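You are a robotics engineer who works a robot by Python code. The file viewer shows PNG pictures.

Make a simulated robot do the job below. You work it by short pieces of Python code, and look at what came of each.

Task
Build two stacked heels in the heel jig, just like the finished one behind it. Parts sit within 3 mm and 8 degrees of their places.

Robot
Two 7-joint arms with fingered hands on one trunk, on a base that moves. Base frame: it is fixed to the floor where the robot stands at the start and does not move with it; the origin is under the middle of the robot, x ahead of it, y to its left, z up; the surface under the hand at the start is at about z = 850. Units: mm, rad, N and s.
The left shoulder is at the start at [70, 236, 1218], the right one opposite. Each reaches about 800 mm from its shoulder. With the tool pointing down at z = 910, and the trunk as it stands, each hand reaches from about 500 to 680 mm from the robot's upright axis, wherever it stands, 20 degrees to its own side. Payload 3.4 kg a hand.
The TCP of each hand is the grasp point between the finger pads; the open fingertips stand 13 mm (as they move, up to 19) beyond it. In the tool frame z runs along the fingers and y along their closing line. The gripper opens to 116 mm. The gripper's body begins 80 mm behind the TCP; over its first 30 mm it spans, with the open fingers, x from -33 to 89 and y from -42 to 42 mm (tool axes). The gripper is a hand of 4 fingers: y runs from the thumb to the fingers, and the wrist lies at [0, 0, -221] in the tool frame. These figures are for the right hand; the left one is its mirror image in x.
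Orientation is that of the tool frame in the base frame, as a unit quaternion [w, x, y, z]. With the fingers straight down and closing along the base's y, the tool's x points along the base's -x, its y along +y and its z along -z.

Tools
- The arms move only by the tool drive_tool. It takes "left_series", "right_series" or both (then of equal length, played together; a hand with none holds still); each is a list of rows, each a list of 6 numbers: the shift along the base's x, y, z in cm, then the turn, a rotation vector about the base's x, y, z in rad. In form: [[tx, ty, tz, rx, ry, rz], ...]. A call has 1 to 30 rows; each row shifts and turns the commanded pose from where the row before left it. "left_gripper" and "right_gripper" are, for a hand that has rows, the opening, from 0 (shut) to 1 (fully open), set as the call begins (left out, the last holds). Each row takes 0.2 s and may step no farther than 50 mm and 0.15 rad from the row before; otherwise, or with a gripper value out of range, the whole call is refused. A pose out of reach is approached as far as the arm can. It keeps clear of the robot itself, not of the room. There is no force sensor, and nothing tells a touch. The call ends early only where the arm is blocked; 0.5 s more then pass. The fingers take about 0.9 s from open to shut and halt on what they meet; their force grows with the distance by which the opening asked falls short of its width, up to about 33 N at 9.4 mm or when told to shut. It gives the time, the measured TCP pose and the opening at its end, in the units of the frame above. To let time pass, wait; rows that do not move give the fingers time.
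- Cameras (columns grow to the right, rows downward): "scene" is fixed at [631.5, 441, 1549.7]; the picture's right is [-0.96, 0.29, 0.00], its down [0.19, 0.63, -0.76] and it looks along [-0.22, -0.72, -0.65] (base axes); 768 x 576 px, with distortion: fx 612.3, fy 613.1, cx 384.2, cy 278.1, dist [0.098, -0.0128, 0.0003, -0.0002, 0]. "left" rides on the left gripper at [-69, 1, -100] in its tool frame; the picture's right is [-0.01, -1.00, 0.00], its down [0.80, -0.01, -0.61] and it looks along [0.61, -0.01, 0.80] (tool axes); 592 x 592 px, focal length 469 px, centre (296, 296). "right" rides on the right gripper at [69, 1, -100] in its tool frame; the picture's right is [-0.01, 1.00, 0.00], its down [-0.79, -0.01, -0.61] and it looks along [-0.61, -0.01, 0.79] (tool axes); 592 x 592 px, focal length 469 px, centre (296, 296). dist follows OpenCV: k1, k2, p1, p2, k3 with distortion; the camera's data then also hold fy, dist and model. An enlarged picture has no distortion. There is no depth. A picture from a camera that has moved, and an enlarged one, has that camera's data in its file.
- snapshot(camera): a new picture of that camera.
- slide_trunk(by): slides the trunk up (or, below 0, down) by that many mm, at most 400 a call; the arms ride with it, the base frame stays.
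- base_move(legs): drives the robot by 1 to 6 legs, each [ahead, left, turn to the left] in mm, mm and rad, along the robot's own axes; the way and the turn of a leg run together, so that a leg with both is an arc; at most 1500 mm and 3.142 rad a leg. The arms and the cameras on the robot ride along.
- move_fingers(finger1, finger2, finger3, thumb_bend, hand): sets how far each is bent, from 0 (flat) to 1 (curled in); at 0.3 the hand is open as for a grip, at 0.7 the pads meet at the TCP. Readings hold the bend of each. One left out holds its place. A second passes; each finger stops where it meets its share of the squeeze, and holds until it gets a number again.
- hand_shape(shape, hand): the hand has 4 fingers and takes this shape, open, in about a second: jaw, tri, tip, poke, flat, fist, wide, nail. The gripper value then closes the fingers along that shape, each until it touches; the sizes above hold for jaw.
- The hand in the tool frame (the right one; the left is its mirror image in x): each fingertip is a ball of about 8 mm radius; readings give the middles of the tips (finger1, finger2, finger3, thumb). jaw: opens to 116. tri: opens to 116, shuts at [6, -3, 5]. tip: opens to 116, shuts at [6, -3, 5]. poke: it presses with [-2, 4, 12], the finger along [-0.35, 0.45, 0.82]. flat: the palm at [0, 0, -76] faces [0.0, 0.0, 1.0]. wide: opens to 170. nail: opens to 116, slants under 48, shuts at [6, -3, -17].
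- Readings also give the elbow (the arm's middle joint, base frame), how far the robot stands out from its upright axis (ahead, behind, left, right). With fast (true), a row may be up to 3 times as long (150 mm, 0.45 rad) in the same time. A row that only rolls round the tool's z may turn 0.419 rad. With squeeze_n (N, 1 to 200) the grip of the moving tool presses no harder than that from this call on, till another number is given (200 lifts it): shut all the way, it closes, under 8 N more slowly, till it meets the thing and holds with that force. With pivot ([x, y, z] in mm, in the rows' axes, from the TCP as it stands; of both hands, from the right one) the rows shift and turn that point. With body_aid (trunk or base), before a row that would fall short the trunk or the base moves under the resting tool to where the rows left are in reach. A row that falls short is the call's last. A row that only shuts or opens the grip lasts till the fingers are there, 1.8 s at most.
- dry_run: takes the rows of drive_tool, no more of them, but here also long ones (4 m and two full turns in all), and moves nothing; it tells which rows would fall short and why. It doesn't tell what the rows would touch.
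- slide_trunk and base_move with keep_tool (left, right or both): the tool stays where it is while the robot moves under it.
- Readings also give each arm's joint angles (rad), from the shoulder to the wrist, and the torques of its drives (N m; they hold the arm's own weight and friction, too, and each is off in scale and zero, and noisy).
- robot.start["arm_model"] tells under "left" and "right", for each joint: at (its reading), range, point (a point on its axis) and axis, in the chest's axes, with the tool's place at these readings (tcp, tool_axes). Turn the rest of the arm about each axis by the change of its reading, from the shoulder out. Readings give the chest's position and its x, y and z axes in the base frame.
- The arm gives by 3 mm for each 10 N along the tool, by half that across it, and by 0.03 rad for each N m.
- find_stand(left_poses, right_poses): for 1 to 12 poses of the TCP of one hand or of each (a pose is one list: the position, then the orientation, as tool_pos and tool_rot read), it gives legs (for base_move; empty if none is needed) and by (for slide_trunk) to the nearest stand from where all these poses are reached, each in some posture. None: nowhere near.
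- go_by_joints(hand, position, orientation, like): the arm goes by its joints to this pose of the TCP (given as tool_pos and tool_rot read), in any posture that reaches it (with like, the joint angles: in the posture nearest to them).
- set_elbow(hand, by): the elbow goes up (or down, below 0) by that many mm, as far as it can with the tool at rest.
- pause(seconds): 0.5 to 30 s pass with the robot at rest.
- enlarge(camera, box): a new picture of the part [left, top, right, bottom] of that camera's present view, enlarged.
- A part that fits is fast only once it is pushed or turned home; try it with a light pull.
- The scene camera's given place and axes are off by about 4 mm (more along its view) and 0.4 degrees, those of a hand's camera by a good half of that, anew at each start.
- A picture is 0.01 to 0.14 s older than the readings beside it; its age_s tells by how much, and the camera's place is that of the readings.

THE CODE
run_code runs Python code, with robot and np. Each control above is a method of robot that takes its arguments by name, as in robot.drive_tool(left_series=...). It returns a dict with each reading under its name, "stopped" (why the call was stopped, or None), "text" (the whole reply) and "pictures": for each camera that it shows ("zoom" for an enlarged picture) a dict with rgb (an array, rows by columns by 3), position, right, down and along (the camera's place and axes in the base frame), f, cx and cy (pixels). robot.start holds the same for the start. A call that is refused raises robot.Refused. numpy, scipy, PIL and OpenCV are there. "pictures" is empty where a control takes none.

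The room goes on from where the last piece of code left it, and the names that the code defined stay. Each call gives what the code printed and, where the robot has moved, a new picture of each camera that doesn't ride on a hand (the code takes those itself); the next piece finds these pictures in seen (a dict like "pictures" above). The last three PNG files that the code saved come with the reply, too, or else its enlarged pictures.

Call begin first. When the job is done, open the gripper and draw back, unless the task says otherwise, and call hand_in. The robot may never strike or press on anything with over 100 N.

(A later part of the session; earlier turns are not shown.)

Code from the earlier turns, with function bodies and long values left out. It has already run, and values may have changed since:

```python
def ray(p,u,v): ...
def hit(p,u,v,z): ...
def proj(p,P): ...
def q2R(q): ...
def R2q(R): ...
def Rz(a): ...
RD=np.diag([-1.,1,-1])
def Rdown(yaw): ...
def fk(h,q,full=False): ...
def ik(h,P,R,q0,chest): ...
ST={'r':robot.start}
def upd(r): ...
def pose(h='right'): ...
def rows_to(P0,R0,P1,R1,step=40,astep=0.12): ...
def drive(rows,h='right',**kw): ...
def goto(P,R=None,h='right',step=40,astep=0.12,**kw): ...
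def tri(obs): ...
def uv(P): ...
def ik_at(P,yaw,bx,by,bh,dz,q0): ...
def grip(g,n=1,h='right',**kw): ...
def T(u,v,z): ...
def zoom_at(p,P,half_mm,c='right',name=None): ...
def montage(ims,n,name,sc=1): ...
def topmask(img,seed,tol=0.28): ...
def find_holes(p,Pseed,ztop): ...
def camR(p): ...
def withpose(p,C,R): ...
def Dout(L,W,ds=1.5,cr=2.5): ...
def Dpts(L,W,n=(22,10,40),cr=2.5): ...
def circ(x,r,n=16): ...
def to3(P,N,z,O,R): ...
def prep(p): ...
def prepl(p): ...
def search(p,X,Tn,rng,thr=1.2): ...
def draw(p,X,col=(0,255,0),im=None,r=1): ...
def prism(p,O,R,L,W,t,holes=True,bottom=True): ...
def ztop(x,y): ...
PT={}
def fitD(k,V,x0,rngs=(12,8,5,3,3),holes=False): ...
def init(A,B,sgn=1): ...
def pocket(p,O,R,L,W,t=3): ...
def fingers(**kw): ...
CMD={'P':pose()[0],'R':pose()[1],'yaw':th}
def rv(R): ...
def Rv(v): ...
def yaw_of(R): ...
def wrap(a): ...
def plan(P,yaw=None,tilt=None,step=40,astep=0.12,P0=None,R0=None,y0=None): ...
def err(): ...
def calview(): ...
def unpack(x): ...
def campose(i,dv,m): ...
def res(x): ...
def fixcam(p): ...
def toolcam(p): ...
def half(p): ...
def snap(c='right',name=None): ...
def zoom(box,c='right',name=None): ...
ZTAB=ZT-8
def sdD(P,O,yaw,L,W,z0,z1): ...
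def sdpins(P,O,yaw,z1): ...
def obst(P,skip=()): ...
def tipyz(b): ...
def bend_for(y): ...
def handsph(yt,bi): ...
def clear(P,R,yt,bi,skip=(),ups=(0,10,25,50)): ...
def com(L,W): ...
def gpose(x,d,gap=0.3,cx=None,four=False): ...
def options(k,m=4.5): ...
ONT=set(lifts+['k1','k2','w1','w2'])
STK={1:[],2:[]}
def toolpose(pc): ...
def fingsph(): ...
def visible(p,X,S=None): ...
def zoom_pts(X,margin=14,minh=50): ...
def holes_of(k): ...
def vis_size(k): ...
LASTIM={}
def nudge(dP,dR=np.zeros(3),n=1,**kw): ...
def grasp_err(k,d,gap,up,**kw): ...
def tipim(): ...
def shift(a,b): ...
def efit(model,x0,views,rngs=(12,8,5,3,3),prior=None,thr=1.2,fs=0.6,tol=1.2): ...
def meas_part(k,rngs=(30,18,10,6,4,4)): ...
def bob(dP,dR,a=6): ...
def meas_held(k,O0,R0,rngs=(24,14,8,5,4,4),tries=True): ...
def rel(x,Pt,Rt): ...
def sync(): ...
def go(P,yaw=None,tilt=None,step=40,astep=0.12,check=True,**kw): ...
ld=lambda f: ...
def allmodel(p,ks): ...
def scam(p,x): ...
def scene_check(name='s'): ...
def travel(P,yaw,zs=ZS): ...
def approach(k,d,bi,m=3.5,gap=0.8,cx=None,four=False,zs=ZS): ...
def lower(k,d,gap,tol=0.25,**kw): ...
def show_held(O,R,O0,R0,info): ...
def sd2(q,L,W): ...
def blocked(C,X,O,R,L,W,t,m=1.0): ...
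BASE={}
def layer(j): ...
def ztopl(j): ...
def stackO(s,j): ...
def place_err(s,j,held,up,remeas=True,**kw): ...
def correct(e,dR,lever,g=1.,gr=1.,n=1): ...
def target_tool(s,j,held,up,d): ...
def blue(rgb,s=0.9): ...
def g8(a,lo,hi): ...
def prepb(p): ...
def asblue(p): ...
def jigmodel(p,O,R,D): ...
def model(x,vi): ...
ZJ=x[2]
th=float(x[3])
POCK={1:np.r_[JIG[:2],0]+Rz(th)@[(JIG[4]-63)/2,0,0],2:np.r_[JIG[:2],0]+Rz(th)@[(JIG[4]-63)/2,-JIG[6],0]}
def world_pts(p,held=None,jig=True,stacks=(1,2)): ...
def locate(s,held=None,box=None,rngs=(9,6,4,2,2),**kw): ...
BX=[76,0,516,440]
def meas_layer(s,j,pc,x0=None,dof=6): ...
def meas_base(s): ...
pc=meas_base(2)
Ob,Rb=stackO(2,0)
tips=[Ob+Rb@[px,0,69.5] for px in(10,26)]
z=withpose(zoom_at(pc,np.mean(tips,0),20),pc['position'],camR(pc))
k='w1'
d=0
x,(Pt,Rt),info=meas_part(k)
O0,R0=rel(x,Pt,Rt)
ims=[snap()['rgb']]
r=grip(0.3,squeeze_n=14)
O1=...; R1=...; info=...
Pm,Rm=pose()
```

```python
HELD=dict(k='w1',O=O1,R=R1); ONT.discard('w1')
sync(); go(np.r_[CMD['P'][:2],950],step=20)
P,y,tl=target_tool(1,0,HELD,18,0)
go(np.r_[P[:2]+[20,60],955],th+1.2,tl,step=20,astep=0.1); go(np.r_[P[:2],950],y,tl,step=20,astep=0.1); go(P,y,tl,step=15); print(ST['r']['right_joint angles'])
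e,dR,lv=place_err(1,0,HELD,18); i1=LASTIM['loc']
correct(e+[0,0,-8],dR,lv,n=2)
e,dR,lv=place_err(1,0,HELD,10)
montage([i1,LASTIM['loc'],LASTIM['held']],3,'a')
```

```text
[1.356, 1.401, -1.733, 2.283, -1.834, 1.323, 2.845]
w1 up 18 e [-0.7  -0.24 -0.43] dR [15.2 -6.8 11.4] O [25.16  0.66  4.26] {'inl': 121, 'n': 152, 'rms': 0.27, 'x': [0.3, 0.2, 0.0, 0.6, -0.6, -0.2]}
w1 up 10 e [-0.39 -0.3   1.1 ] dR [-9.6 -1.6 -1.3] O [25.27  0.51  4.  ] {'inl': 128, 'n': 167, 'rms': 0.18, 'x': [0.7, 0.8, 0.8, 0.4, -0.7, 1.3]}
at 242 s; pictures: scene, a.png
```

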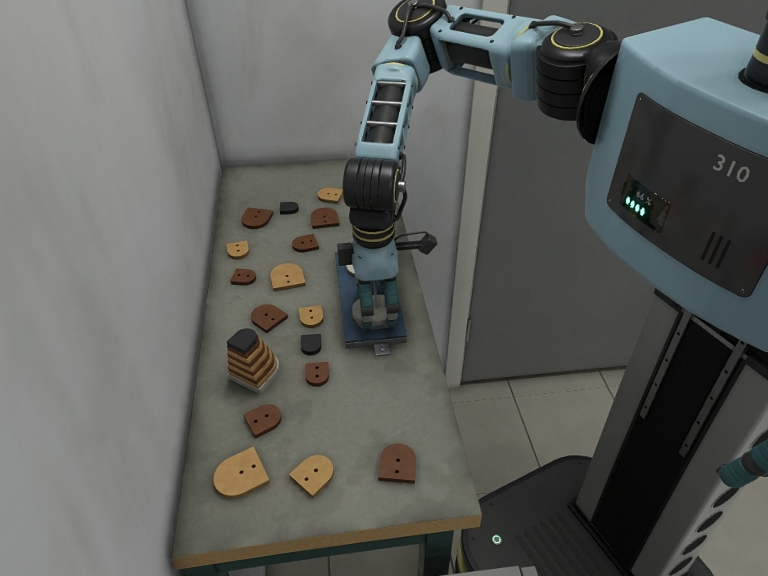

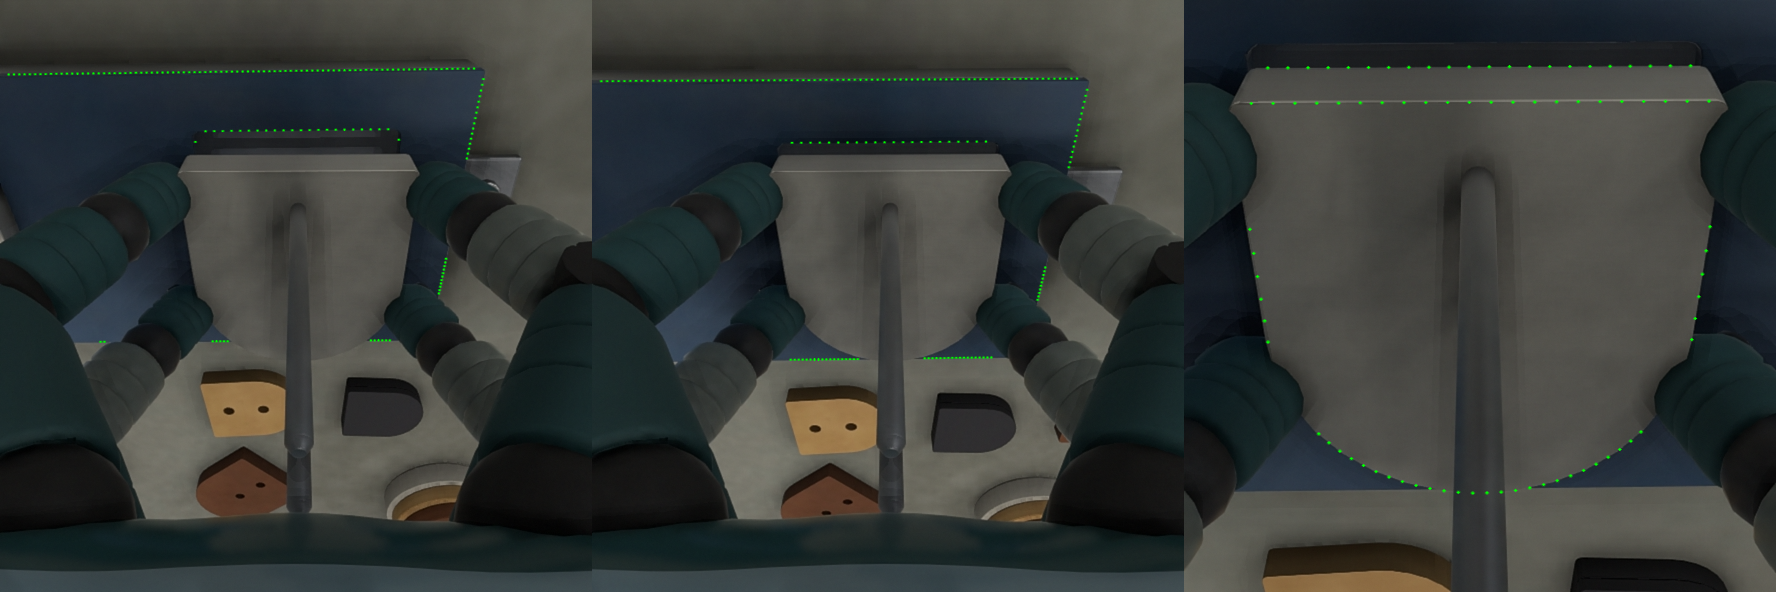

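```python
correct(e+[0,0,-4.5],dR,lv,gr=.5,n=2)
e,dR,lv=place_err(1,0,HELD,0,box=BX); stall=0
for i in range(16):
    ok=np.hypot(e[0],e[1])<0.45 and abs(dR[2])<0.008
    if e[2]>-2.7 or stall>=3: break
    z0=e[2]
    if ok: nudge(np.r_[e[:2]*.3,-0.9])
    else: nudge(np.r_[e[0]*.65,e[1]*.65,0.9 if e[2]>-3.9 else min(0,e[2]+4.8)],np.r_[0,0,dR[2]*.5])
    e,dR,lv=place_err(1,0,HELD,0,box=BX)
    stall=stall+1 if ok and e[2]-z0<0.15 and e[2]>-4 else 0
montage([LASTIM['loc'],LASTIM['held']],2,'a')
```

```text
w1 up 0 e [-0.47 -0.11 -5.39] dR [-16.7   8.8  -8.7] O [25.23 -0.16  4.14] {'inl': 140, 'n': 170, 'rms': 0.22, 'x': [0.5, -0.1, 0.9, 0.3, -2.2, -0.2]}
w1 up 0 e [ 0.72 -0.08 -4.73] dR [ 5.   5.1 -0.1] O [25.22  0.61  4.18] {'inl': 114, 'n': 148, 'rms': 0.17, 'x': [1.6, -0.4, -0.0, 0.4, -0.5, -0.2]}
w1 up 0 e [ 0.54 -0.12 -4.71] dR [ 4.7  5.  -4.7] O [25.06  0.5   4.17] {'inl': 125, 'n': 157, 'rms': 0.2, 'x': [1.6, -0.4, -0.0, 0.5, -0.9, -0.3]}
w1 up 0 e [ 0.7  -0.52 -5.26] dR [4.8 1.7 4.3] O [25.1   0.49  4.13] {'inl': 120, 'n': 156, 'rms': 0.2, 'x': [0.2, -1.0, 0.3, 0.3, -1.0, -0.5]}
w1 up 0 e [-0.27 -0.5  -4.47] dR [-13.8   6.6  -3. ] O [25.11 -0.24  4.1 ] {'inl': 139, 'n': 169, 'rms': 0.25, 'x': [0.4, -1.0, -0.3, 0.5, -2.8, 0.0]}
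w1 up 0 e [ 0.58  0.34 -4.45] dR [4.  2.7 4.1] O [25.12  0.46  4.1 ] {'inl': 130, 'n': 150, 'rms': 0.17, 'x': [-0.4, -0.4, 0.4, 0.7, -0.6, -0.8]}
w1 up 0 e [ 0.51  0.3  -4.37] dR [4.8 2.8 4.4] O [25.11  0.47  4.12] {'inl': 121, 'n': 152, 'rms': 0.18, 'x': [-0.3, -0.4, 0.4, 0.6, -0.5, -0.9]}
w1 up 0 e [-0.65 -0.71 -2.73] dR [21.1 22.   0.5] O [24.74  1.04  5.8 ] {'inl': 124, 'n': 168, 'rms': 0.23, 'x': [-0.2, -0.4, -0.2, 0.1, -0.8, 0.6]}
w1 up 0 e [ 0.72 -0.38 -4.41] dR [ 4.   2.8 -5.2] O [25.11  0.49  4.12] {'inl': 134, 'n': 153, 'rms': 0.18, 'x': [0.5, 0.2, 1.0, 0.8, -0.9, -0.7]}
w1 up 0 e [ 0.6   0.1  -4.63] dR [ 3.7  2.1 -4.7] O [25.13  0.45  4.08] {'inl': 127, 'n': 156, 'rms': 0.17, 'x': [0.0, 0.4, 0.2, 0.7, -0.6, -0.6]}
w1 up 0 e [-1.51 -0.55 -4.58] dR [ 4.4  1.4 -4.7] O [25.1   0.49  4.14] {'inl': 137, 'n': 168, 'rms': 0.23, 'x': [-0.0, -0.7, 0.2, 0.3, -1.3, 0.3]}
w1 up 0 e [-0.51 -0.51 -4.88] dR [3.9 3.  2.8] O [25.12  0.48  4.13] {'inl': 134, 'n': 169, 'rms': 0.22, 'x': [0.6, -0.6, 1.3, -0.2, -1.8, 2.4]}
w1 up 0 e [-0.29 -0.38 -4.78] dR [4.8 2.6 4.5] O [25.11  0.5   4.14] {'inl': 132, 'n': 169, 'rms': 0.22, 'x': [0.4, -0.6, 1.3, -0.2, -2.1, 2.1]}
w1 up 0 e [ 0.16  0.07 -4.26] dR [5.3 2.5 4.8] O [25.11  0.51  4.15] {'inl': 146, 'n': 171, 'rms': 0.22, 'x': [0.5, -0.6, 1.3, -0.5, -1.7, 1.7]}
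w1 up 0 e [-0.33  0.73 -3.84] dR [6.  1.3 4.6] O [25.11  0.49  4.14] {'inl': 137, 'n': 170, 'rms': 0.22, 'x': [-0.5, -0.8, -0.1, 0.2, -1.1, 0.5]}
w1 up 0 e [ 0.52  0.4  -4.17] dR [ 5.5 -1.5 -1.7] O [25.1   0.51  4.17] {'inl': 116, 'n': 156, 'rms': 0.21, 'x': [-0.1, -0.5, 0.2, 1.1, -0.9, -1.0]}
w1 up 0 e [ 0.71  0.43 -4.25] dR [-16.5   1.8 -12.6] O [25.09 -0.3   4.2 ] {'inl': 125, 'n': 153, 'rms': 0.2, 'x': [-0.1, -0.4, 0.2, 0.6, -0.6, -0.2]}
at 253 s; pictures: scene, a.png
```

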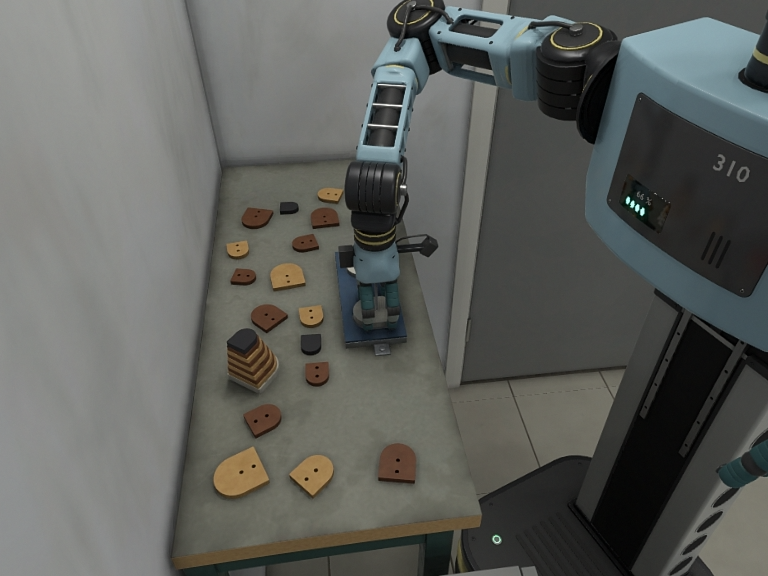

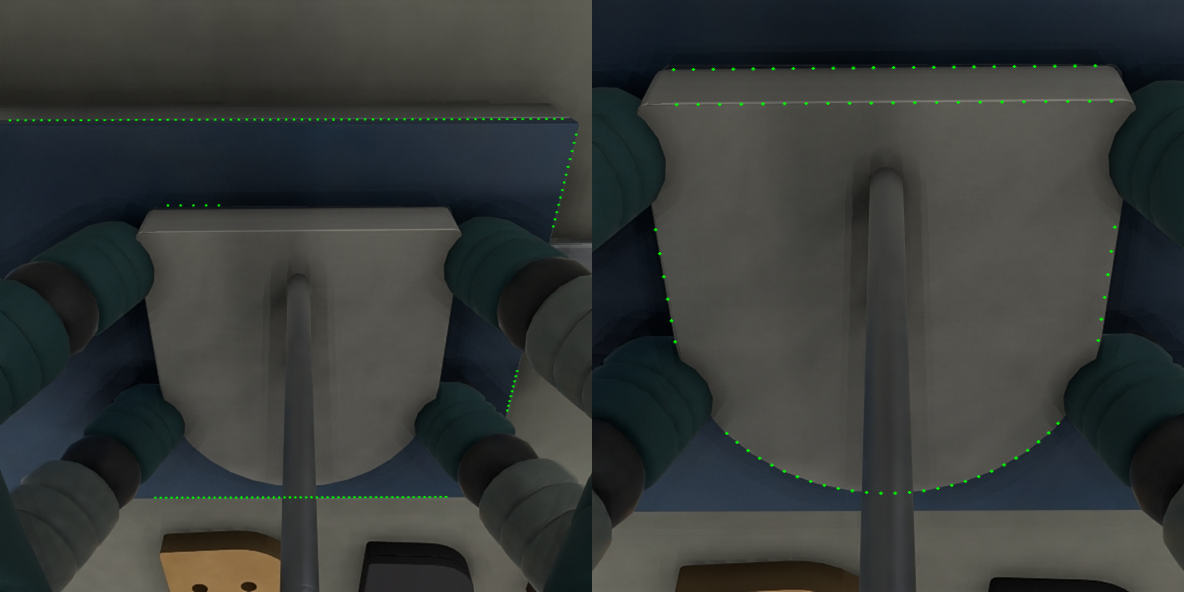

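```python
def meas_base_held(O0,R0):
    p=toolcam(zoom([150,110,450,410])); S=fingsph()
    vis=visible(p,prism(p,O0,R0,63,58,11.5,False,True)[0],S)
    def model(y,vi):
        X,Tn,v=prism(p,y[:3],Rv(y[3:6])@R0,63+y[6],58+y[6],11.5+y[7],False,True); return p,X,Tn,v&vis
    y,info=efit(model,np.r_[O0,0,0,0,0,0],1,rngs=(10,8,7,7),tol=2,fs=3,prior=lambda y:np.r_[y[3:6]/0.02,y[6]/0.1,y[7]/0.2])
    _,X,_,v=model(y,0); LASTIM['held']=draw(p,X[v]); print(y.round(3),info)
    return y[:3],Rv(y[3:6])@R0
R00=RD.T@np.eye(3)
for i in range(2): HELD['O'],HELD['R']=meas_base_held(np.array([25.1,0.1,4.1]),R00 if i==0 else HELD['R'])
print(rv(HELD['R']@R00.T))
e,dR,lv=place_err(1,0,HELD,0,remeas=False,box=BX)
montage([LASTIM['held'],zoom([160,120,260,220])['rgb']*2,zoom([345,120,445,220])['rgb']*2],3,'a')
```

```text
[ 2.5578e+01  1.4100e-01  3.3180e+00 -2.0000e-03 -4.0000e-03 -3.0000e-03
  1.9000e-02 -6.4900e-01] {'inl': 77, 'n': 82, 'rms': 0.67}
[ 2.5599e+01  1.3100e-01  3.3340e+00 -0.0000e+00 -1.0000e-03 -0.0000e+00
  1.8000e-02 -7.1100e-01] {'inl': 78, 'n': 82, 'rms': 0.67}
[-0.00273667 -0.00433716 -0.00313827]
w1 up 0 e [ 1.27  0.23 -4.91] dR [-6.9 -6.6 -6.7] O [25.6   0.13  3.33] {'inl': 125, 'n': 148, 'rms': 0.19, 'x': [-0.1, -0.4, 0.2, 0.6, -0.6, -0.2]}
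at 253 s; pictures: a.png
```

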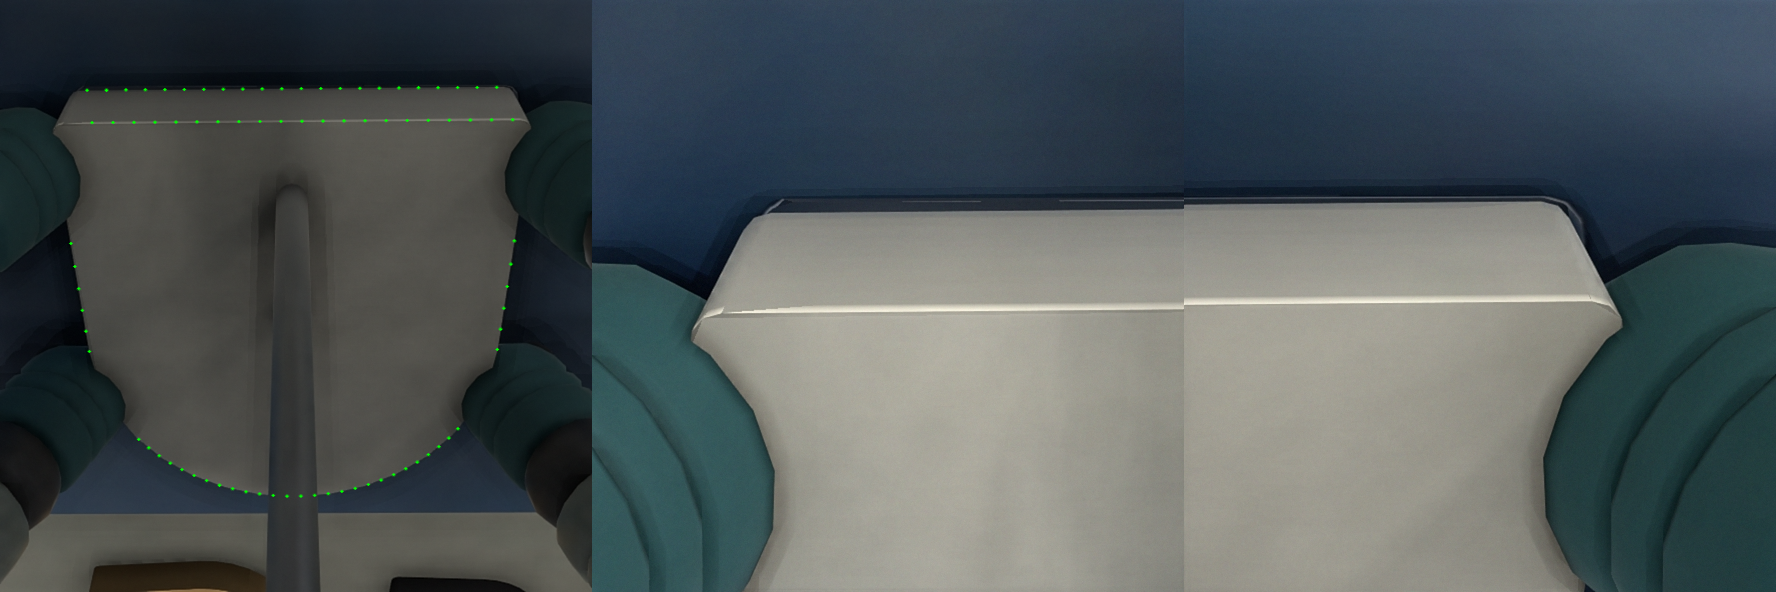

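```python
stall=0
for i in range(20):
    ok=np.hypot(e[0],e[1])<0.5 and abs(dR[2])<0.009
    if e[2]>-2.6 or stall>=3: break
    z0=e[2]
    if ok: nudge(np.r_[e[:2]*.2,-1.0])
    else: nudge(np.r_[e[0]*.55,e[1]*.55,0.8 if e[2]>-3.6 else min(0,e[2]+4.5)*.7],np.r_[0,0,dR[2]*.4])
    e,dR,lv=place_err(1,0,HELD,0,remeas=False,box=BX)
    stall=stall+1 if ok and e[2]-z0<0.15 and e[2]>-4 else 0
montage([LASTIM['loc'],zoom([160,120,260,220])['rgb']*2,zoom([345,120,445,220])['rgb']*2],3,'a')
```

```text
w1 up 0 e [ 0.76  0.32 -4.81] dR [-6.9 -6.1 -6.1] O [25.6   0.13  3.33] {'inl': 123, 'n': 160, 'rms': 0.24, 'x': [-0.1, -0.3, 0.2, 0.4, -1.2, -0.7]}
w1 up 0 e [ 0.48 -0.71 -4.98] dR [-7.6 -5.7  0.9] O [25.6   0.13  3.33] {'inl': 136, 'n': 170, 'rms': 0.21, 'x': [0.4, 1.0, 0.1, 0.7, -1.2, 0.5]}
w1 up 0 e [-0.15 -0.3  -4.44] dR [-7.7 -4.4  2.2] O [25.6   0.13  3.33] {'inl': 134, 'n': 169, 'rms': 0.21, 'x': [1.5, 0.4, 0.4, 0.5, -2.5, -0.3]}
w1 up 0 e [ 0.21  1.14 -3.67] dR [-7.9 -3.2  2.2] O [25.6   0.13  3.33] {'inl': 135, 'n': 171, 'rms': 0.17, 'x': [0.4, 1.5, 0.6, 0.4, -6.1, 0.1]}
w1 up 0 e [-0.36  1.03 -3.22] dR [-7.2 -3.9  2.4] O [25.6   0.13  3.33] {'inl': 139, 'n': 172, 'rms': 0.23, 'x': [0.8, 0.3, 0.2, 0.4, -3.4, 0.2]}
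w1 up 0 e [-0.15  0.55 -3.22] dR [-7.6 -5.4  2.2] O [25.6   0.13  3.33] {'inl': 134, 'n': 170, 'rms': 0.23, 'x': [0.8, 0.2, 0.4, 0.6, -2.0, 0.3]}
w1 up 0 e [-0.15 -0.38 -4.74] dR [-6.3 -4.8  2.7] O [25.6   0.13  3.33] {'inl': 133, 'n': 168, 'rms': 0.23, 'x': [-0.1, -0.3, 0.4, 0.3, -2.2, 0.2]}
w1 up 0 e [ 0.28  0.09 -3.35] dR [-7.2 -4.6  2.8] O [25.6   0.13  3.33] {'inl': 136, 'n': 170, 'rms': 0.2, 'x': [0.7, -0.0, 0.1, 0.5, -1.2, 0.6]}
w1 up 0 e [ 0.32 -0.51 -2.78] dR [-7.3 -5.7  2.3] O [25.6   0.13  3.33] {'inl': 125, 'n': 169, 'rms': 0.22, 'x': [0.9, 0.4, 0.4, 0.9, -1.0, 0.7]}
w1 up 0 e [-0.45 -0.67 -3.19] dR [-6.9 -5.6  2.4] O [25.6   0.13  3.33] {'inl': 133, 'n': 169, 'rms': 0.24, 'x': [0.2, 1.5, 0.6, 1.2, -1.8, 0.1]}
w1 up 0 e [ 0.91 -0.61 -3.97] dR [-7.2 -5.4  2.2] O [25.6   0.13  3.33] {'inl': 121, 'n': 147, 'rms': 0.17, 'x': [1.2, 0.2, 0.4, 0.6, -0.7, 0.7]}
w1 up 0 e [-0.19 -0.57 -4.41] dR [-12.1   4.8  -5.9] O [25.6   0.13  3.33] {'inl': 140, 'n': 170, 'rms': 0.21, 'x': [-0.2, 0.4, 0.8, 0.7, -4.4, -0.3]}
w1 up 0 e [ 0.17  0.05 -4.14] dR [-10.    0.3  -3.4] O [25.6   0.13  3.33] {'inl': 134, 'n': 170, 'rms': 0.22, 'x': [1.3, -0.1, -1.1, 0.2, -1.0, 2.0]}
w1 up 0 e [ 0.16  0.21 -4.32] dR [-10.    0.8  -3.4] O [25.6   0.13  3.33] {'inl': 134, 'n': 169, 'rms': 0.21, 'x': [1.1, -0.2, -1.0, 0.1, -1.2, 2.0]}
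w1 up 0 e [ 0.25 -0.55 -2.82] dR [-8.7 -0.1 -3.3] O [25.6   0.13  3.33] {'inl': 121, 'n': 168, 'rms': 0.22, 'x': [0.8, -1.1, -0.1, 0.8, -0.9, -1.3]}
w1 up 0 e [ 0.11 -0.18 -2.93] dR [-8.  -0.1 -4.1] O [25.6   0.13  3.33] {'inl': 128, 'n': 170, 'rms': 0.22, 'x': [0.7, -1.2, -0.0, 1.0, -0.9, -0.5]}
w1 up 0 e [-0.91  0.11 -2.76] dR [-9.4  2.  -3. ] O [25.6   0.13  3.33] {'inl': 129, 'n': 169, 'rms': 0.21, 'x': [0.8, -0.4, 0.6, 0.9, -2.1, -1.1]}
w1 up 0 e [-1.05 -0.03 -2.74] dR [-8.4  2.6 -2.8] O [25.6   0.13  3.33] {'inl': 135, 'n': 168, 'rms': 0.24, 'x': [0.8, -0.5, 0.4, 0.4, -2.5, -1.3]}
w1 up 0 e [ 0.15 -0.37 -4.41] dR [-10.    1.2  -3.9] O [25.6   0.13  3.33] {'inl': 136, 'n': 170, 'rms': 0.19, 'x': [1.4, 0.0, -0.3, 0.3, -1.4, 0.5]}
w1 up 0 e [ 0.23 -0.67 -3.12] dR [-9.9 -0.6 -3.3] O [25.6   0.13  3.33] {'inl': 126, 'n': 169, 'rms': 0.22, 'x': [0.1, -0.6, 0.1, 0.4, -1.1, 0.6]}
at 264 s; pictures: scene, a.png
```

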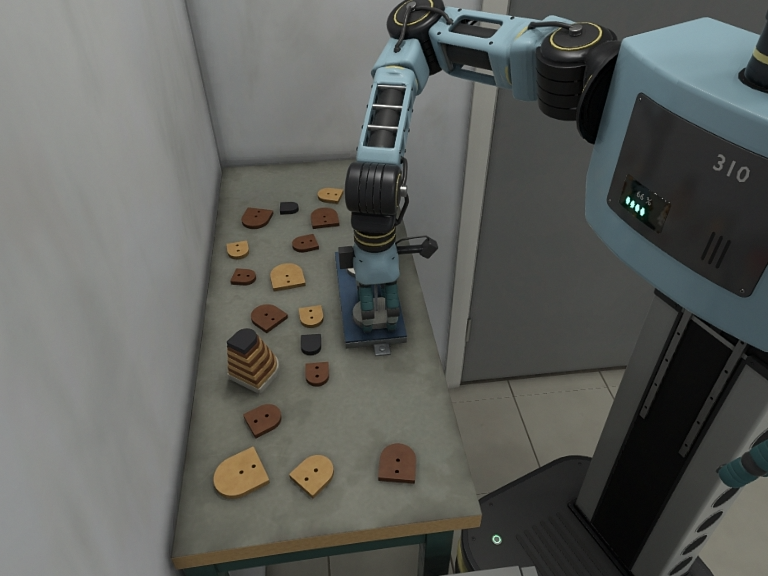

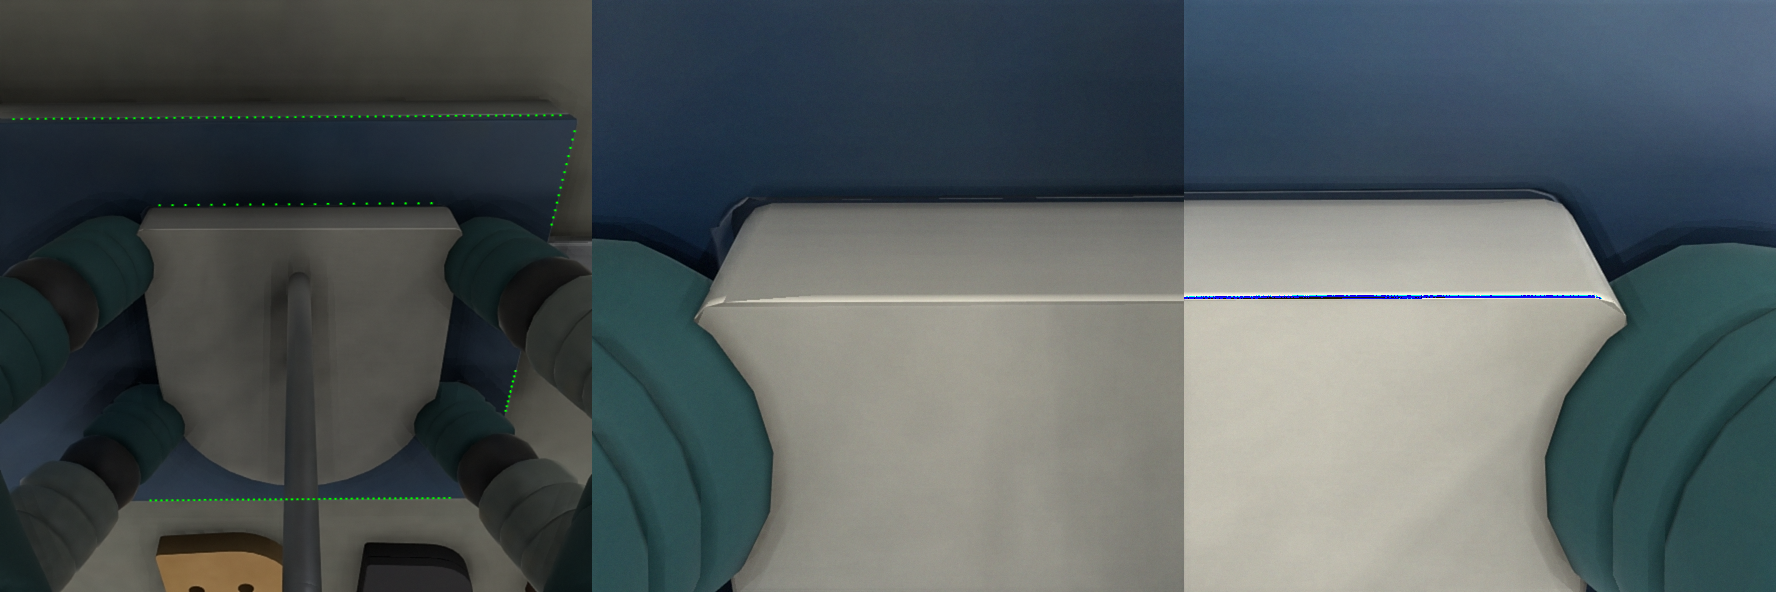

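```python
HELD['O'],HELD['R']=meas_base_held(HELD['O'],HELD['R'])
e,dR,lv=place_err(1,0,HELD,0,remeas=False,box=BX)
done=False
for i in range(12):
    if max(abs(e[0]),abs(e[1]))<0.55 and e[2]>-3.0: done=True;break
    if np.hypot(*e[:2])<0.9: nudge(np.r_[e[:2]*.45,-0.6 if e[2]<-2.8 else 0])
    else: nudge(np.r_[e[:2]*.5,0.5 if e[2]>-3.4 else 0])
    e,dR,lv=place_err(1,0,HELD,0,remeas=False,box=BX)
if done:
    r=grip(0.58,3); print(r['right_gripper_width']); r=grip(0.64,2); print(r['right_gripper_width'])
    nudge(np.array([0,0,30.]),n=3); nudge(np.array([0,0,60.]),n=3)
    STK[1]=['w1']; BASE[1]=np.r_[POCK[1][:2],th]
    pc=meas_base(1); pc=meas_base(1)
    montage([LASTIM['loc'],LASTIM['layer']],2,'a')
```

```text
[ 2.5992e+01  2.7800e-01  3.3390e+00  3.0000e-03 -4.0000e-03  5.0000e-03
  1.6000e-02 -9.8400e-01] {'inl': 76, 'n': 82, 'rms': 0.34}
w1 up 0 e [ 0.56 -0.66 -3.23] dR [-6.4  2.9  2. ] O [25.99  0.28  3.34] {'inl': 126, 'n': 170, 'rms': 0.22, 'x': [0.1, -0.7, 0.1, 0.5, -1.0, 0.6]}
w1 up 0 e [ 0.03 -0.78 -2.75] dR [-6.   4.5  2. ] O [25.99  0.28  3.34] {'inl': 134, 'n': 168, 'rms': 0.19, 'x': [0.8, -0.2, 0.1, 0.7, -1.0, 0.2]}
w1 up 0 e [ 0.31  0.55 -3.21] dR [-7.7  3.9  1.6] O [25.99  0.28  3.34] {'inl': 135, 'n': 170, 'rms': 0.19, 'x': [0.2, 0.2, -0.8, 0.7, -0.3, 0.1]}
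w1 up 0 e [-0.39  0.43 -2.75] dR [-5.   4.3  2.2] O [25.99  0.28  3.34] {'inl': 134, 'n': 170, 'rms': 0.23, 'x': [0.2, 0.0, 0.5, 1.0, -1.9, -0.1]}
67.7
72.7
{'inl': 229, 'n': 270, 'rms': 0.19, 'x': [-0.4, -0.6, 0.7, -0.5, -0.3, -0.9]}
layer 1 0 w1 off [-0.96 -0.7   0.24] rot deg [-0.1 -0.   0. ] {'inl': 72, 'n': 82, 'rms': 0.3}
base 1 [-0.83 -0.86] 0.03
{'inl': 235, 'n': 270, 'rms': 0.18, 'x': [-0.4, -0.6, 0.7, -0.6, -0.2, -0.9]}
layer 1 0 w1 off [ 0.02 -0.    0.22] rot deg [-0.1 -0.  -0. ] {'inl': 70, 'n': 82, 'rms': 0.34}
base 1 [-0.82 -0.86] 0.02
at 270 s; pictures: scene, a.png
```

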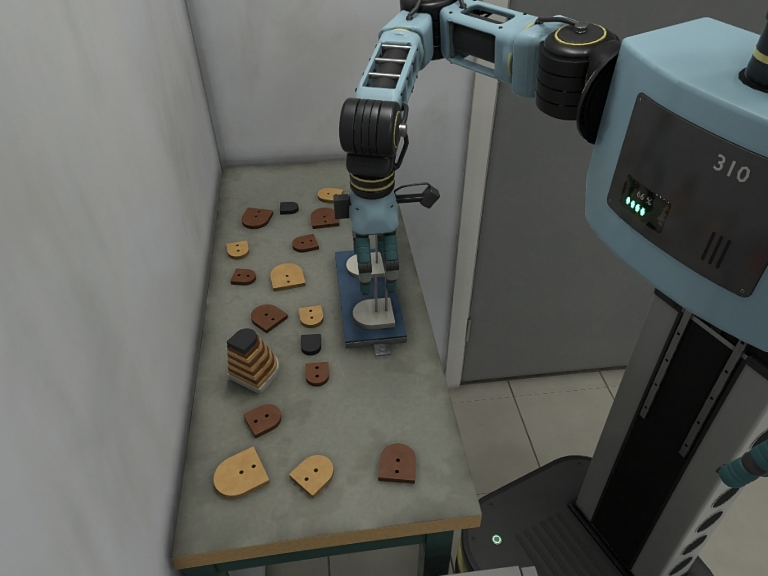

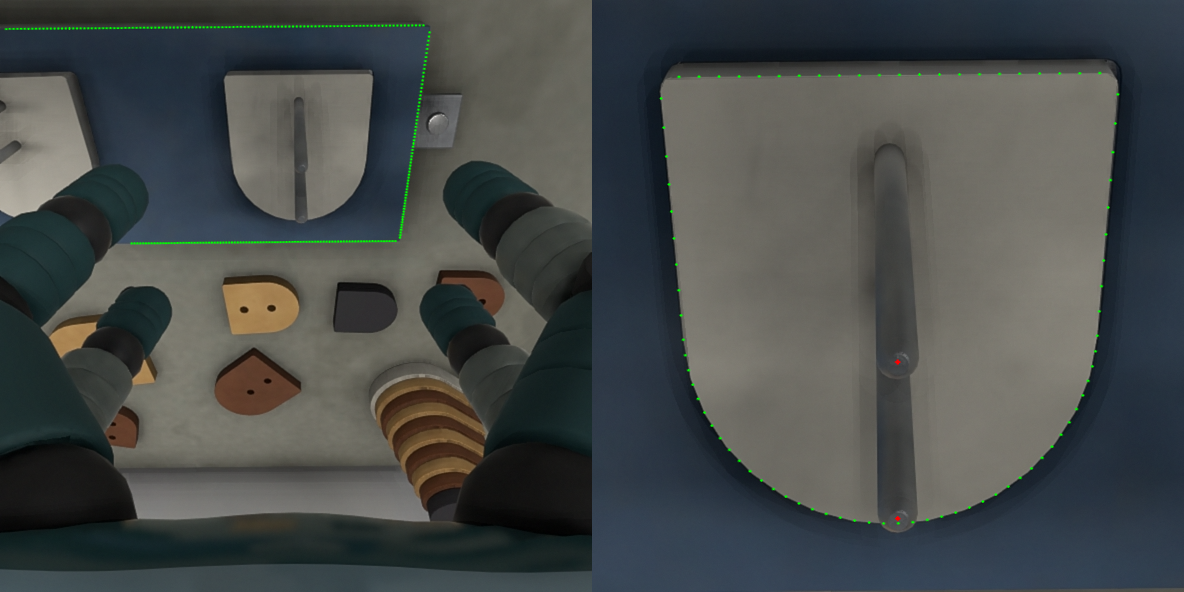

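```python
def nailp(y): return float(np.interp(y,[20,29,36,45],[1.55,1.05,0.8,0.3]))
def tipspan():
    f=ST['r']['right_fingertips']; return f[1][1]-f[2][1]
def pinch(k,d,hf,sq=4,cx=None,off=np.zeros(3),lo=0.25,hi=0.95):
    n=nailp(hf+7.3)
    for i in range(14):
        dP,dR=grasp_err(k,d,n,0,cx=cx); dP=dP+off; h=-dP[2]
        if lo<h<hi and np.hypot(*dP[:2])<1.3: break
        dz=(0.6-h); dz=dz*0.75 if h>2 else (dz*0.7 if h>0.6 else 0.9)
        nudge(np.r_[dP[:2]*(0.6 if np.hypot(*dP[:2])>0.6 else 0),dz],squeeze_n=sq)
    else: raise RuntimeError('no height')
    if i==0: nudge(np.zeros(3),squeeze_n=sq)
    x,(Pt,Rt),info=meas_part(k); O0,R0=rel(x,Pt,Rt); print('O0',O0.round(2))
    bc=bend_for(hf+8-7)
    for i in range(4):
        fingers(finger2=bc,finger3=bc); print('span',round(tipspan()-2*hf-16,1),ST['r']['right_fingertips'][1:3])
        if tipspan()<2*hf+16+0.6: break
        if i: nudge(np.array([0,0,0.9]))
    else: raise RuntimeError('fingers did not close')
    O1,R1,info=meas_held(k,O0,R0,tries=False); show_held(O1,R1,O0,R0,info); O0,R0=O1,R1
    nudge(np.array([0,0,9.]),n=3); upd(robot.pause(seconds=1))
    O1,R1,info=meas_held(k,O0,R0); show_held(O1,R1,O0,R0,info)
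    if O1[2]-O0[2]>1.6 or np.linalg.norm(rv(R1@R0.T))>0.07: raise RuntimeError('poor hold')
    return dict(k=k,O=O1,R=R1,d=d,hf=hf)
for o in options('t8',3.5): print(o)
k='t8';d=1
sync(); hf=approach(k,d,0.0)
HELD=pinch(k,d,hf)
for rep in range(2):
    drive([[0,0,0.3,0,0,0.03]]*2+[[0,0,-.3,0,0,-0.03]]*2+[[0.3,0,0,0,0,0],[-0.3,0,0,0,0,0]]*2); upd(robot.pause(seconds=2))
    O1,R1,info=meas_held(k,HELD['O'],HELD['R']); show_held(O1,R1,HELD['O'],HELD['R'],info)
montage([LASTIM['held'],snap()['rgb']],2,'a')
```

```text
(0, np.float64(4.85), [(0.6, 'jig'), (-5.1, 'jig'), (8.0, 'jig')])
(1, np.float64(0.13), [(8.3, 't6'), (2.6, 'b11'), (-7.7, 'b11')])
(2, np.float64(1.71), [(2.6, 'jig'), (2.6, 'b9'), (-5.6, 'b9')])
(3, np.float64(3.28), [(8.3, 'b7'), (2.6, 'b7'), (-6.8, 'b7')])
t8 clear (8.8, 't6') yaw 0.13
[1.258, 1.496, -1.536, 1.785, -1.653, 1.307, 2.089] [[18.6, 85.9, -6.8], [-18.6, 41.8, 4.8], [-18.6, -41.0, 3.6], [18.2, -90.4, -11.8]]
t8 up 16 dP [  1.27  -2.51 -24.71] dR [-1.6 -3.3  5.9] {'inl': 129, 'n': 133, 'rms': 0.51} [-0.3  0.8  0.5] 0.0019
t8 up 16 dP [ 0.18  0.82 -0.14] dR [ 2.5  1.6 -1.5] {'inl': 125, 'n': 134, 'rms': 0.53} [-0.6  0.1  0.8] 0.0019
t8 up 0 dP [-1.24 -0.37 -3.96] dR [ 1.4  4.6 -1.3] {'inl': 124, 'n': 135, 'rms': 0.51} [ 0.5 -0.1 -0.1] 0.002
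t8 up 0 dP [-0.61  0.08 -1.33] dR [ 1.4  2.4 -1.3] {'inl': 129, 'n': 135, 'rms': 0.54} [-0.1  0.2 -0. ] 0.0015
t8 up 0 dP [-0.6   0.26 -1.22] dR [ 1.4  2.8 -1.2] {'inl': 127, 'n': 135, 'rms': 0.51} [-0.   0.3 -0.1] 0.0013
t8 up 0 dP [ 0.19 -0.22  0.02] dR [ 1.4  5.1 -0.1] {'inl': 127, 'n': 135, 'rms': 0.51} [-0.2  0.9 -0.8] 0.0031
t8 up 0 dP [ 0.53 -0.35 -0.03] dR [ 1.1  5.  -1.3] {'inl': 130, 'n': 135, 'rms': 0.53} [ 0.   0.8 -0.6] 0.0018
t8 up 0 dP [-0.17 -0.34 -1.84] dR [ 0.5  3.5 -1.2] {'inl': 128, 'n': 135, 'rms': 0.52} [ 0.8  0.5 -0.1] 0.0035
t8 up 0 dP [ 0.11 -0.71 -1.39] dR [ 1.1  4.  -0.9] {'inl': 126, 'n': 135, 'rms': 0.51} [ 0.3 -0.9 -0.8] 0.0016
t8 up 0 dP [ 0.46 -0.78 -1.17] dR [ 1.1  3.9 -1.5] {'inl': 124, 'n': 135, 'rms': 0.51} [ 0.5 -1.  -0.7] 0.001
t8 up 0 dP [ 0.07  0.11 -0.84] dR [-0.2  1.9 -2. ] {'inl': 125, 'n': 135, 'rms': 0.5} [-0.2  0.5 -0.9] 0.0015
O0 [-19.12  30.07   6.61]
span -2.3 [[-19.3, 36.4, 4.8], [-18.8, -37.3, 3.6]]
t 284.1 dO [ 0.24 -0.91 -0.2 ] rot [ 0.   0.1 -0. ] {'inl': 118, 'n': 123, 'rms': 0.53} [[-19.3, 36.4, 4.8], [-18.8, -37.3, 3.6]]
t 286.1 dO [ 0.02 -0.03  0.22] rot [-0.   0.2 -0. ] {'inl': 115, 'n': 125, 'rms': 0.49} [[-19.3, 36.4, 4.8], [-18.8, -37.3, 3.6]]
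t 290.3 dO [-0.02  0.    0.04] rot [0. 0. 0.] {'inl': 116, 'n': 125, 'rms': 0.53} [[-19.3, 36.4, 4.8], [-18.8, -37.3, 3.6]]
t 294.4 dO [-0.01 -0.    0.01] rot [0. 0. 0.] {'inl': 116, 'n': 125, 'rms': 0.55} [[-19.3, 36.4, 4.8], [-18.8, -37.3, 3.6]]
at 294 s; pictures: scene, a.png
```

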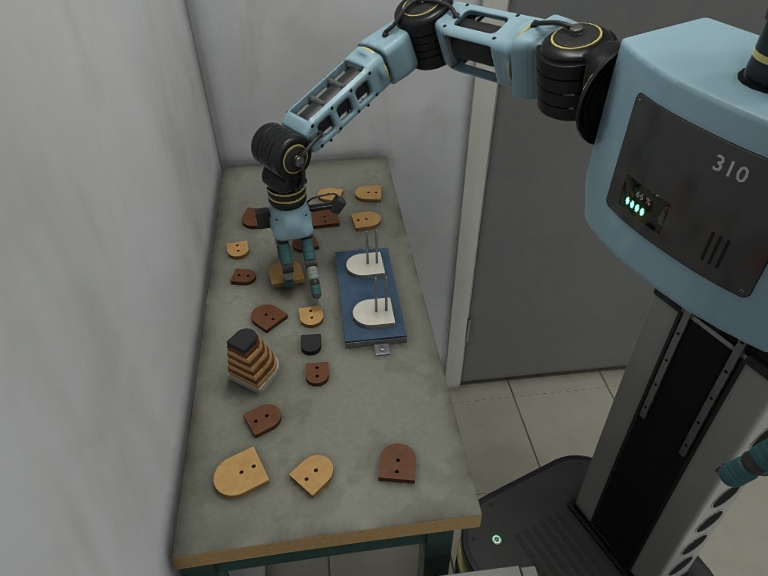

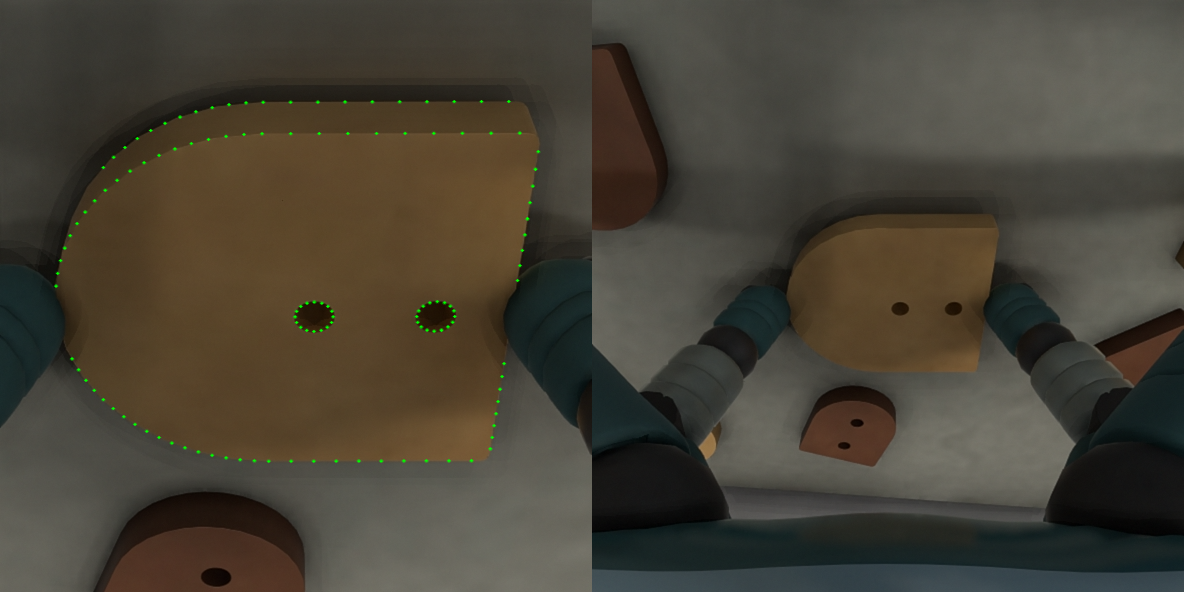

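```python
def uptip(j): return 70-8*(j-1)
def carry(s,held,zc=985):
    j=len(STK[s]); ONT.discard(held['k']); P,y,tl=target_tool(s,j,held,uptip(j)+14,held['d'])
    sync(); go(np.r_[CMD['P'][:2],zc],step=20); go(np.r_[P[:2],zc],y,tl,step=22,astep=0.11); go(P,y,tl,step=12)
    print(ST['r']['right_joint angles'],'clear at seat',clear(P-[0,0,uptip(j)+14],Rdown(y),held['hf']+12,held.get('bi',0.0),('stk%d'%s,),ups=(0,10,25,50,70)))
    return j
def pins_overlay(s,held=None):
    pc,li=locate(s,held); Ob,Rb=stackO(s,0); X=[Ob+Rb@[px,0,zz] for px in(10,26) for zz in (69.5,60,50,40,30,20,10,0) if zz>=8*(len(STK[s])-1)]
    z=withpose(zoom_at(pc,Ob+Rb@[18,0,60],42),pc['position'],camR(pc)); return draw(z,X,(255,0,0),r=1.5)
s=2; j=carry(s,HELD)
e,dR,lv=place_err(s,j,HELD,uptip(j)+14)
montage([LASTIM['loc'],LASTIM['held'],pins_overlay(s,HELD)],3,'a')
```

```text
[1.599, 1.934, -1.674, 2.311, -1.628, 1.517, 0.707] clear at seat (6.9, 'pins2')
t8 up 84 e [ 0.16 -0.87  1.3 ] dR [ 8.6 -3.8 -1.3] O [-18.86  29.06   6.87] {'inl': 356, 'n': 403, 'rms': 0.23, 'x': [-0.0, -0.2, -0.5, 0.3, -0.4, -0.9]}
at 300 s; pictures: scene, a.png
```

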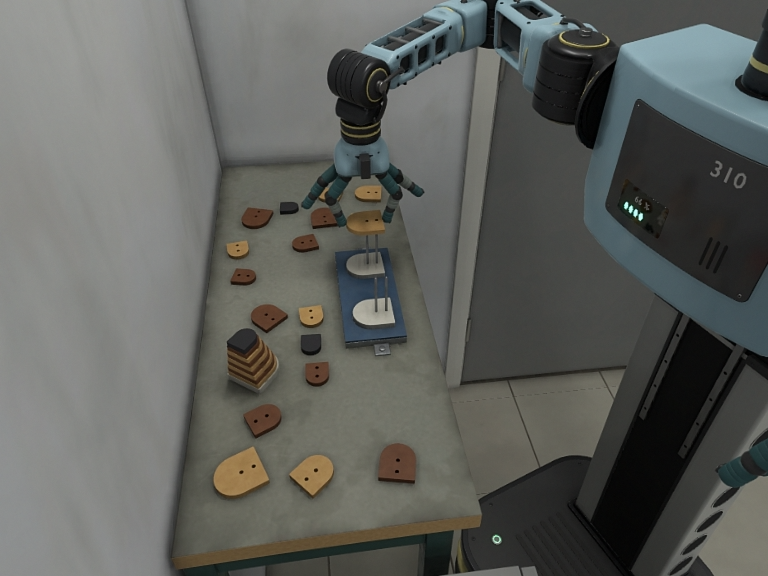

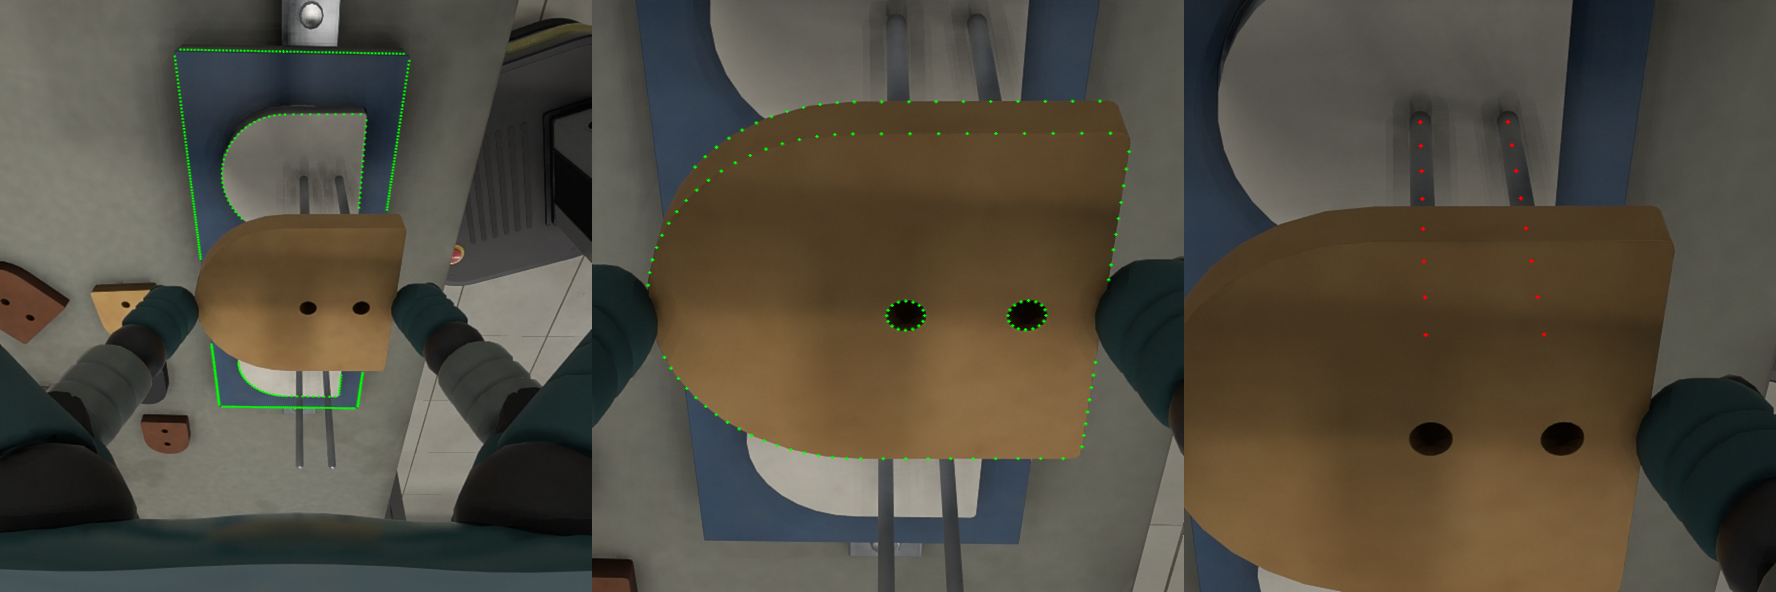

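```python
def thread(s,j,held,depth=12):
    ut=uptip(j)
    e,dR,lv=place_err(s,j,held,ut+2.5)
    correct(e+[0,0,4],dR,lv,gr=.7,n=2)
    for i in range(10):
        e,dR,lv=place_err(s,j,held,ut+2.0)
        if np.hypot(*e[:2])<0.6 and abs(dR[2])<0.015 and e[2]>-1.6: break
        nudge(np.r_[e[:2]*.65,e[2]*.7 if e[2]<-.5 else 0],np.r_[0,0,dR[2]*.6 if abs(dR[2])>.008 else 0])
    else: raise RuntimeError('no convergence')
    Oref,Rref=held['O'].copy(),held['R'].copy(); c=np.array([18,0,0.])
    goal=max(ut-depth,0.6)
    for i in range(14):
        h=ut+2-e[2] if i==0 else -e[2]   # height over the seat
        if h<goal+0.7: break
        nudge(np.r_[e[:2]*.5,-min(2.5 if h>ut-4 else 5,h-goal)])
        e,dR,lv=place_err(s,j,held,0)
        dz=((held['O']+held['R']@c)-(Oref+Rref@c))[2]; tl=np.linalg.norm(rv(held['R']@Rref.T)[:2])
        if dz<-1.2 or tl>0.06: print('HELD PART PUSHED',dz,tl); return False,e
    return True,e
ok,e=thread(s,j,HELD)
montage([LASTIM['loc'],LASTIM['held']],2,'a')
```

```text
t8 up 72.5 e [  0.14  -0.88 -10.22] dR [10.2 -3.4 -1.4] O [-18.85  29.05   6.87] {'inl': 351, 'n': 404, 'rms': 0.23, 'x': [-0.0, -0.2, -0.4, 0.2, -0.4, -0.9]}
t8 up 72.0 e [-0.28  0.47 -5.82] dR [ 2.2 -2.5 -0.9] O [-18.85  29.05   6.88] {'inl': 354, 'n': 408, 'rms': 0.25, 'x': [0.1, -1.3, -0.1, 0.1, -0.7, -1.7]}
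t8 up 72.0 e [ 0.3   0.99 -2.05] dR [ 3.4 -0.5 -1.1] O [-18.85  29.04   6.87] {'inl': 360, 'n': 415, 'rms': 0.23, 'x': [0.7, -0.1, -0.1, 0.9, -0.8, -0.8]}
t8 up 72.0 e [ 0.17  0.46 -0.45] dR [ 3.9 -1.3 -0.6] O [-18.86  29.04   6.87] {'inl': 356, 'n': 419, 'rms': 0.24, 'x': [-0.2, 0.2, -0.7, 1.5, -0.4, 1.5]}
t8 up 0 e [  0.11   0.17 -70.65] dR [ 3.4 -1.8 -0.4] O [-18.88  29.04   6.89] {'inl': 362, 'n': 422, 'rms': 0.24, 'x': [0.5, -0.0, 0.5, 1.2, -1.8, -0.9]}
t8 up 0 e [ 3.200e-01  2.000e-02 -6.796e+01] dR [ 4.  -1.5 -0.7] O [-18.87  29.04   6.89] {'inl': 383, 'n': 428, 'rms': 0.24, 'x': [-1.1, -1.1, 0.2, 1.1, -0.2, 0.1]}
t8 up 0 e [ -0.69  -0.44 -64.96] dR [38.4 -8.  -0.7] O [-18.8   29.08   6.86] {'inl': 392, 'n': 434, 'rms': 0.21, 'x': [0.9, -0.1, -0.4, 1.2, -1.1, -0.6]}
t8 up 0 e [ -0.29  -0.07 -60.32] dR [ 8.1  0.1 -1.1] O [-18.84  29.07   6.98] {'inl': 397, 'n': 441, 'rms': 0.2, 'x': [0.0, -0.9, 0.1, 1.4, -0.4, 0.4]}
t8 up 0 e [ -0.21  -0.56 -58.18] dR [ 6.5 -1.1 -0.2] O [-18.91  29.06   7.  ] {'inl': 408, 'n': 445, 'rms': 0.22, 'x': [-0.5, 0.2, 0.5, 3.0, -0.2, 0.4]}
at 306 s; pictures: scene, a.png
```

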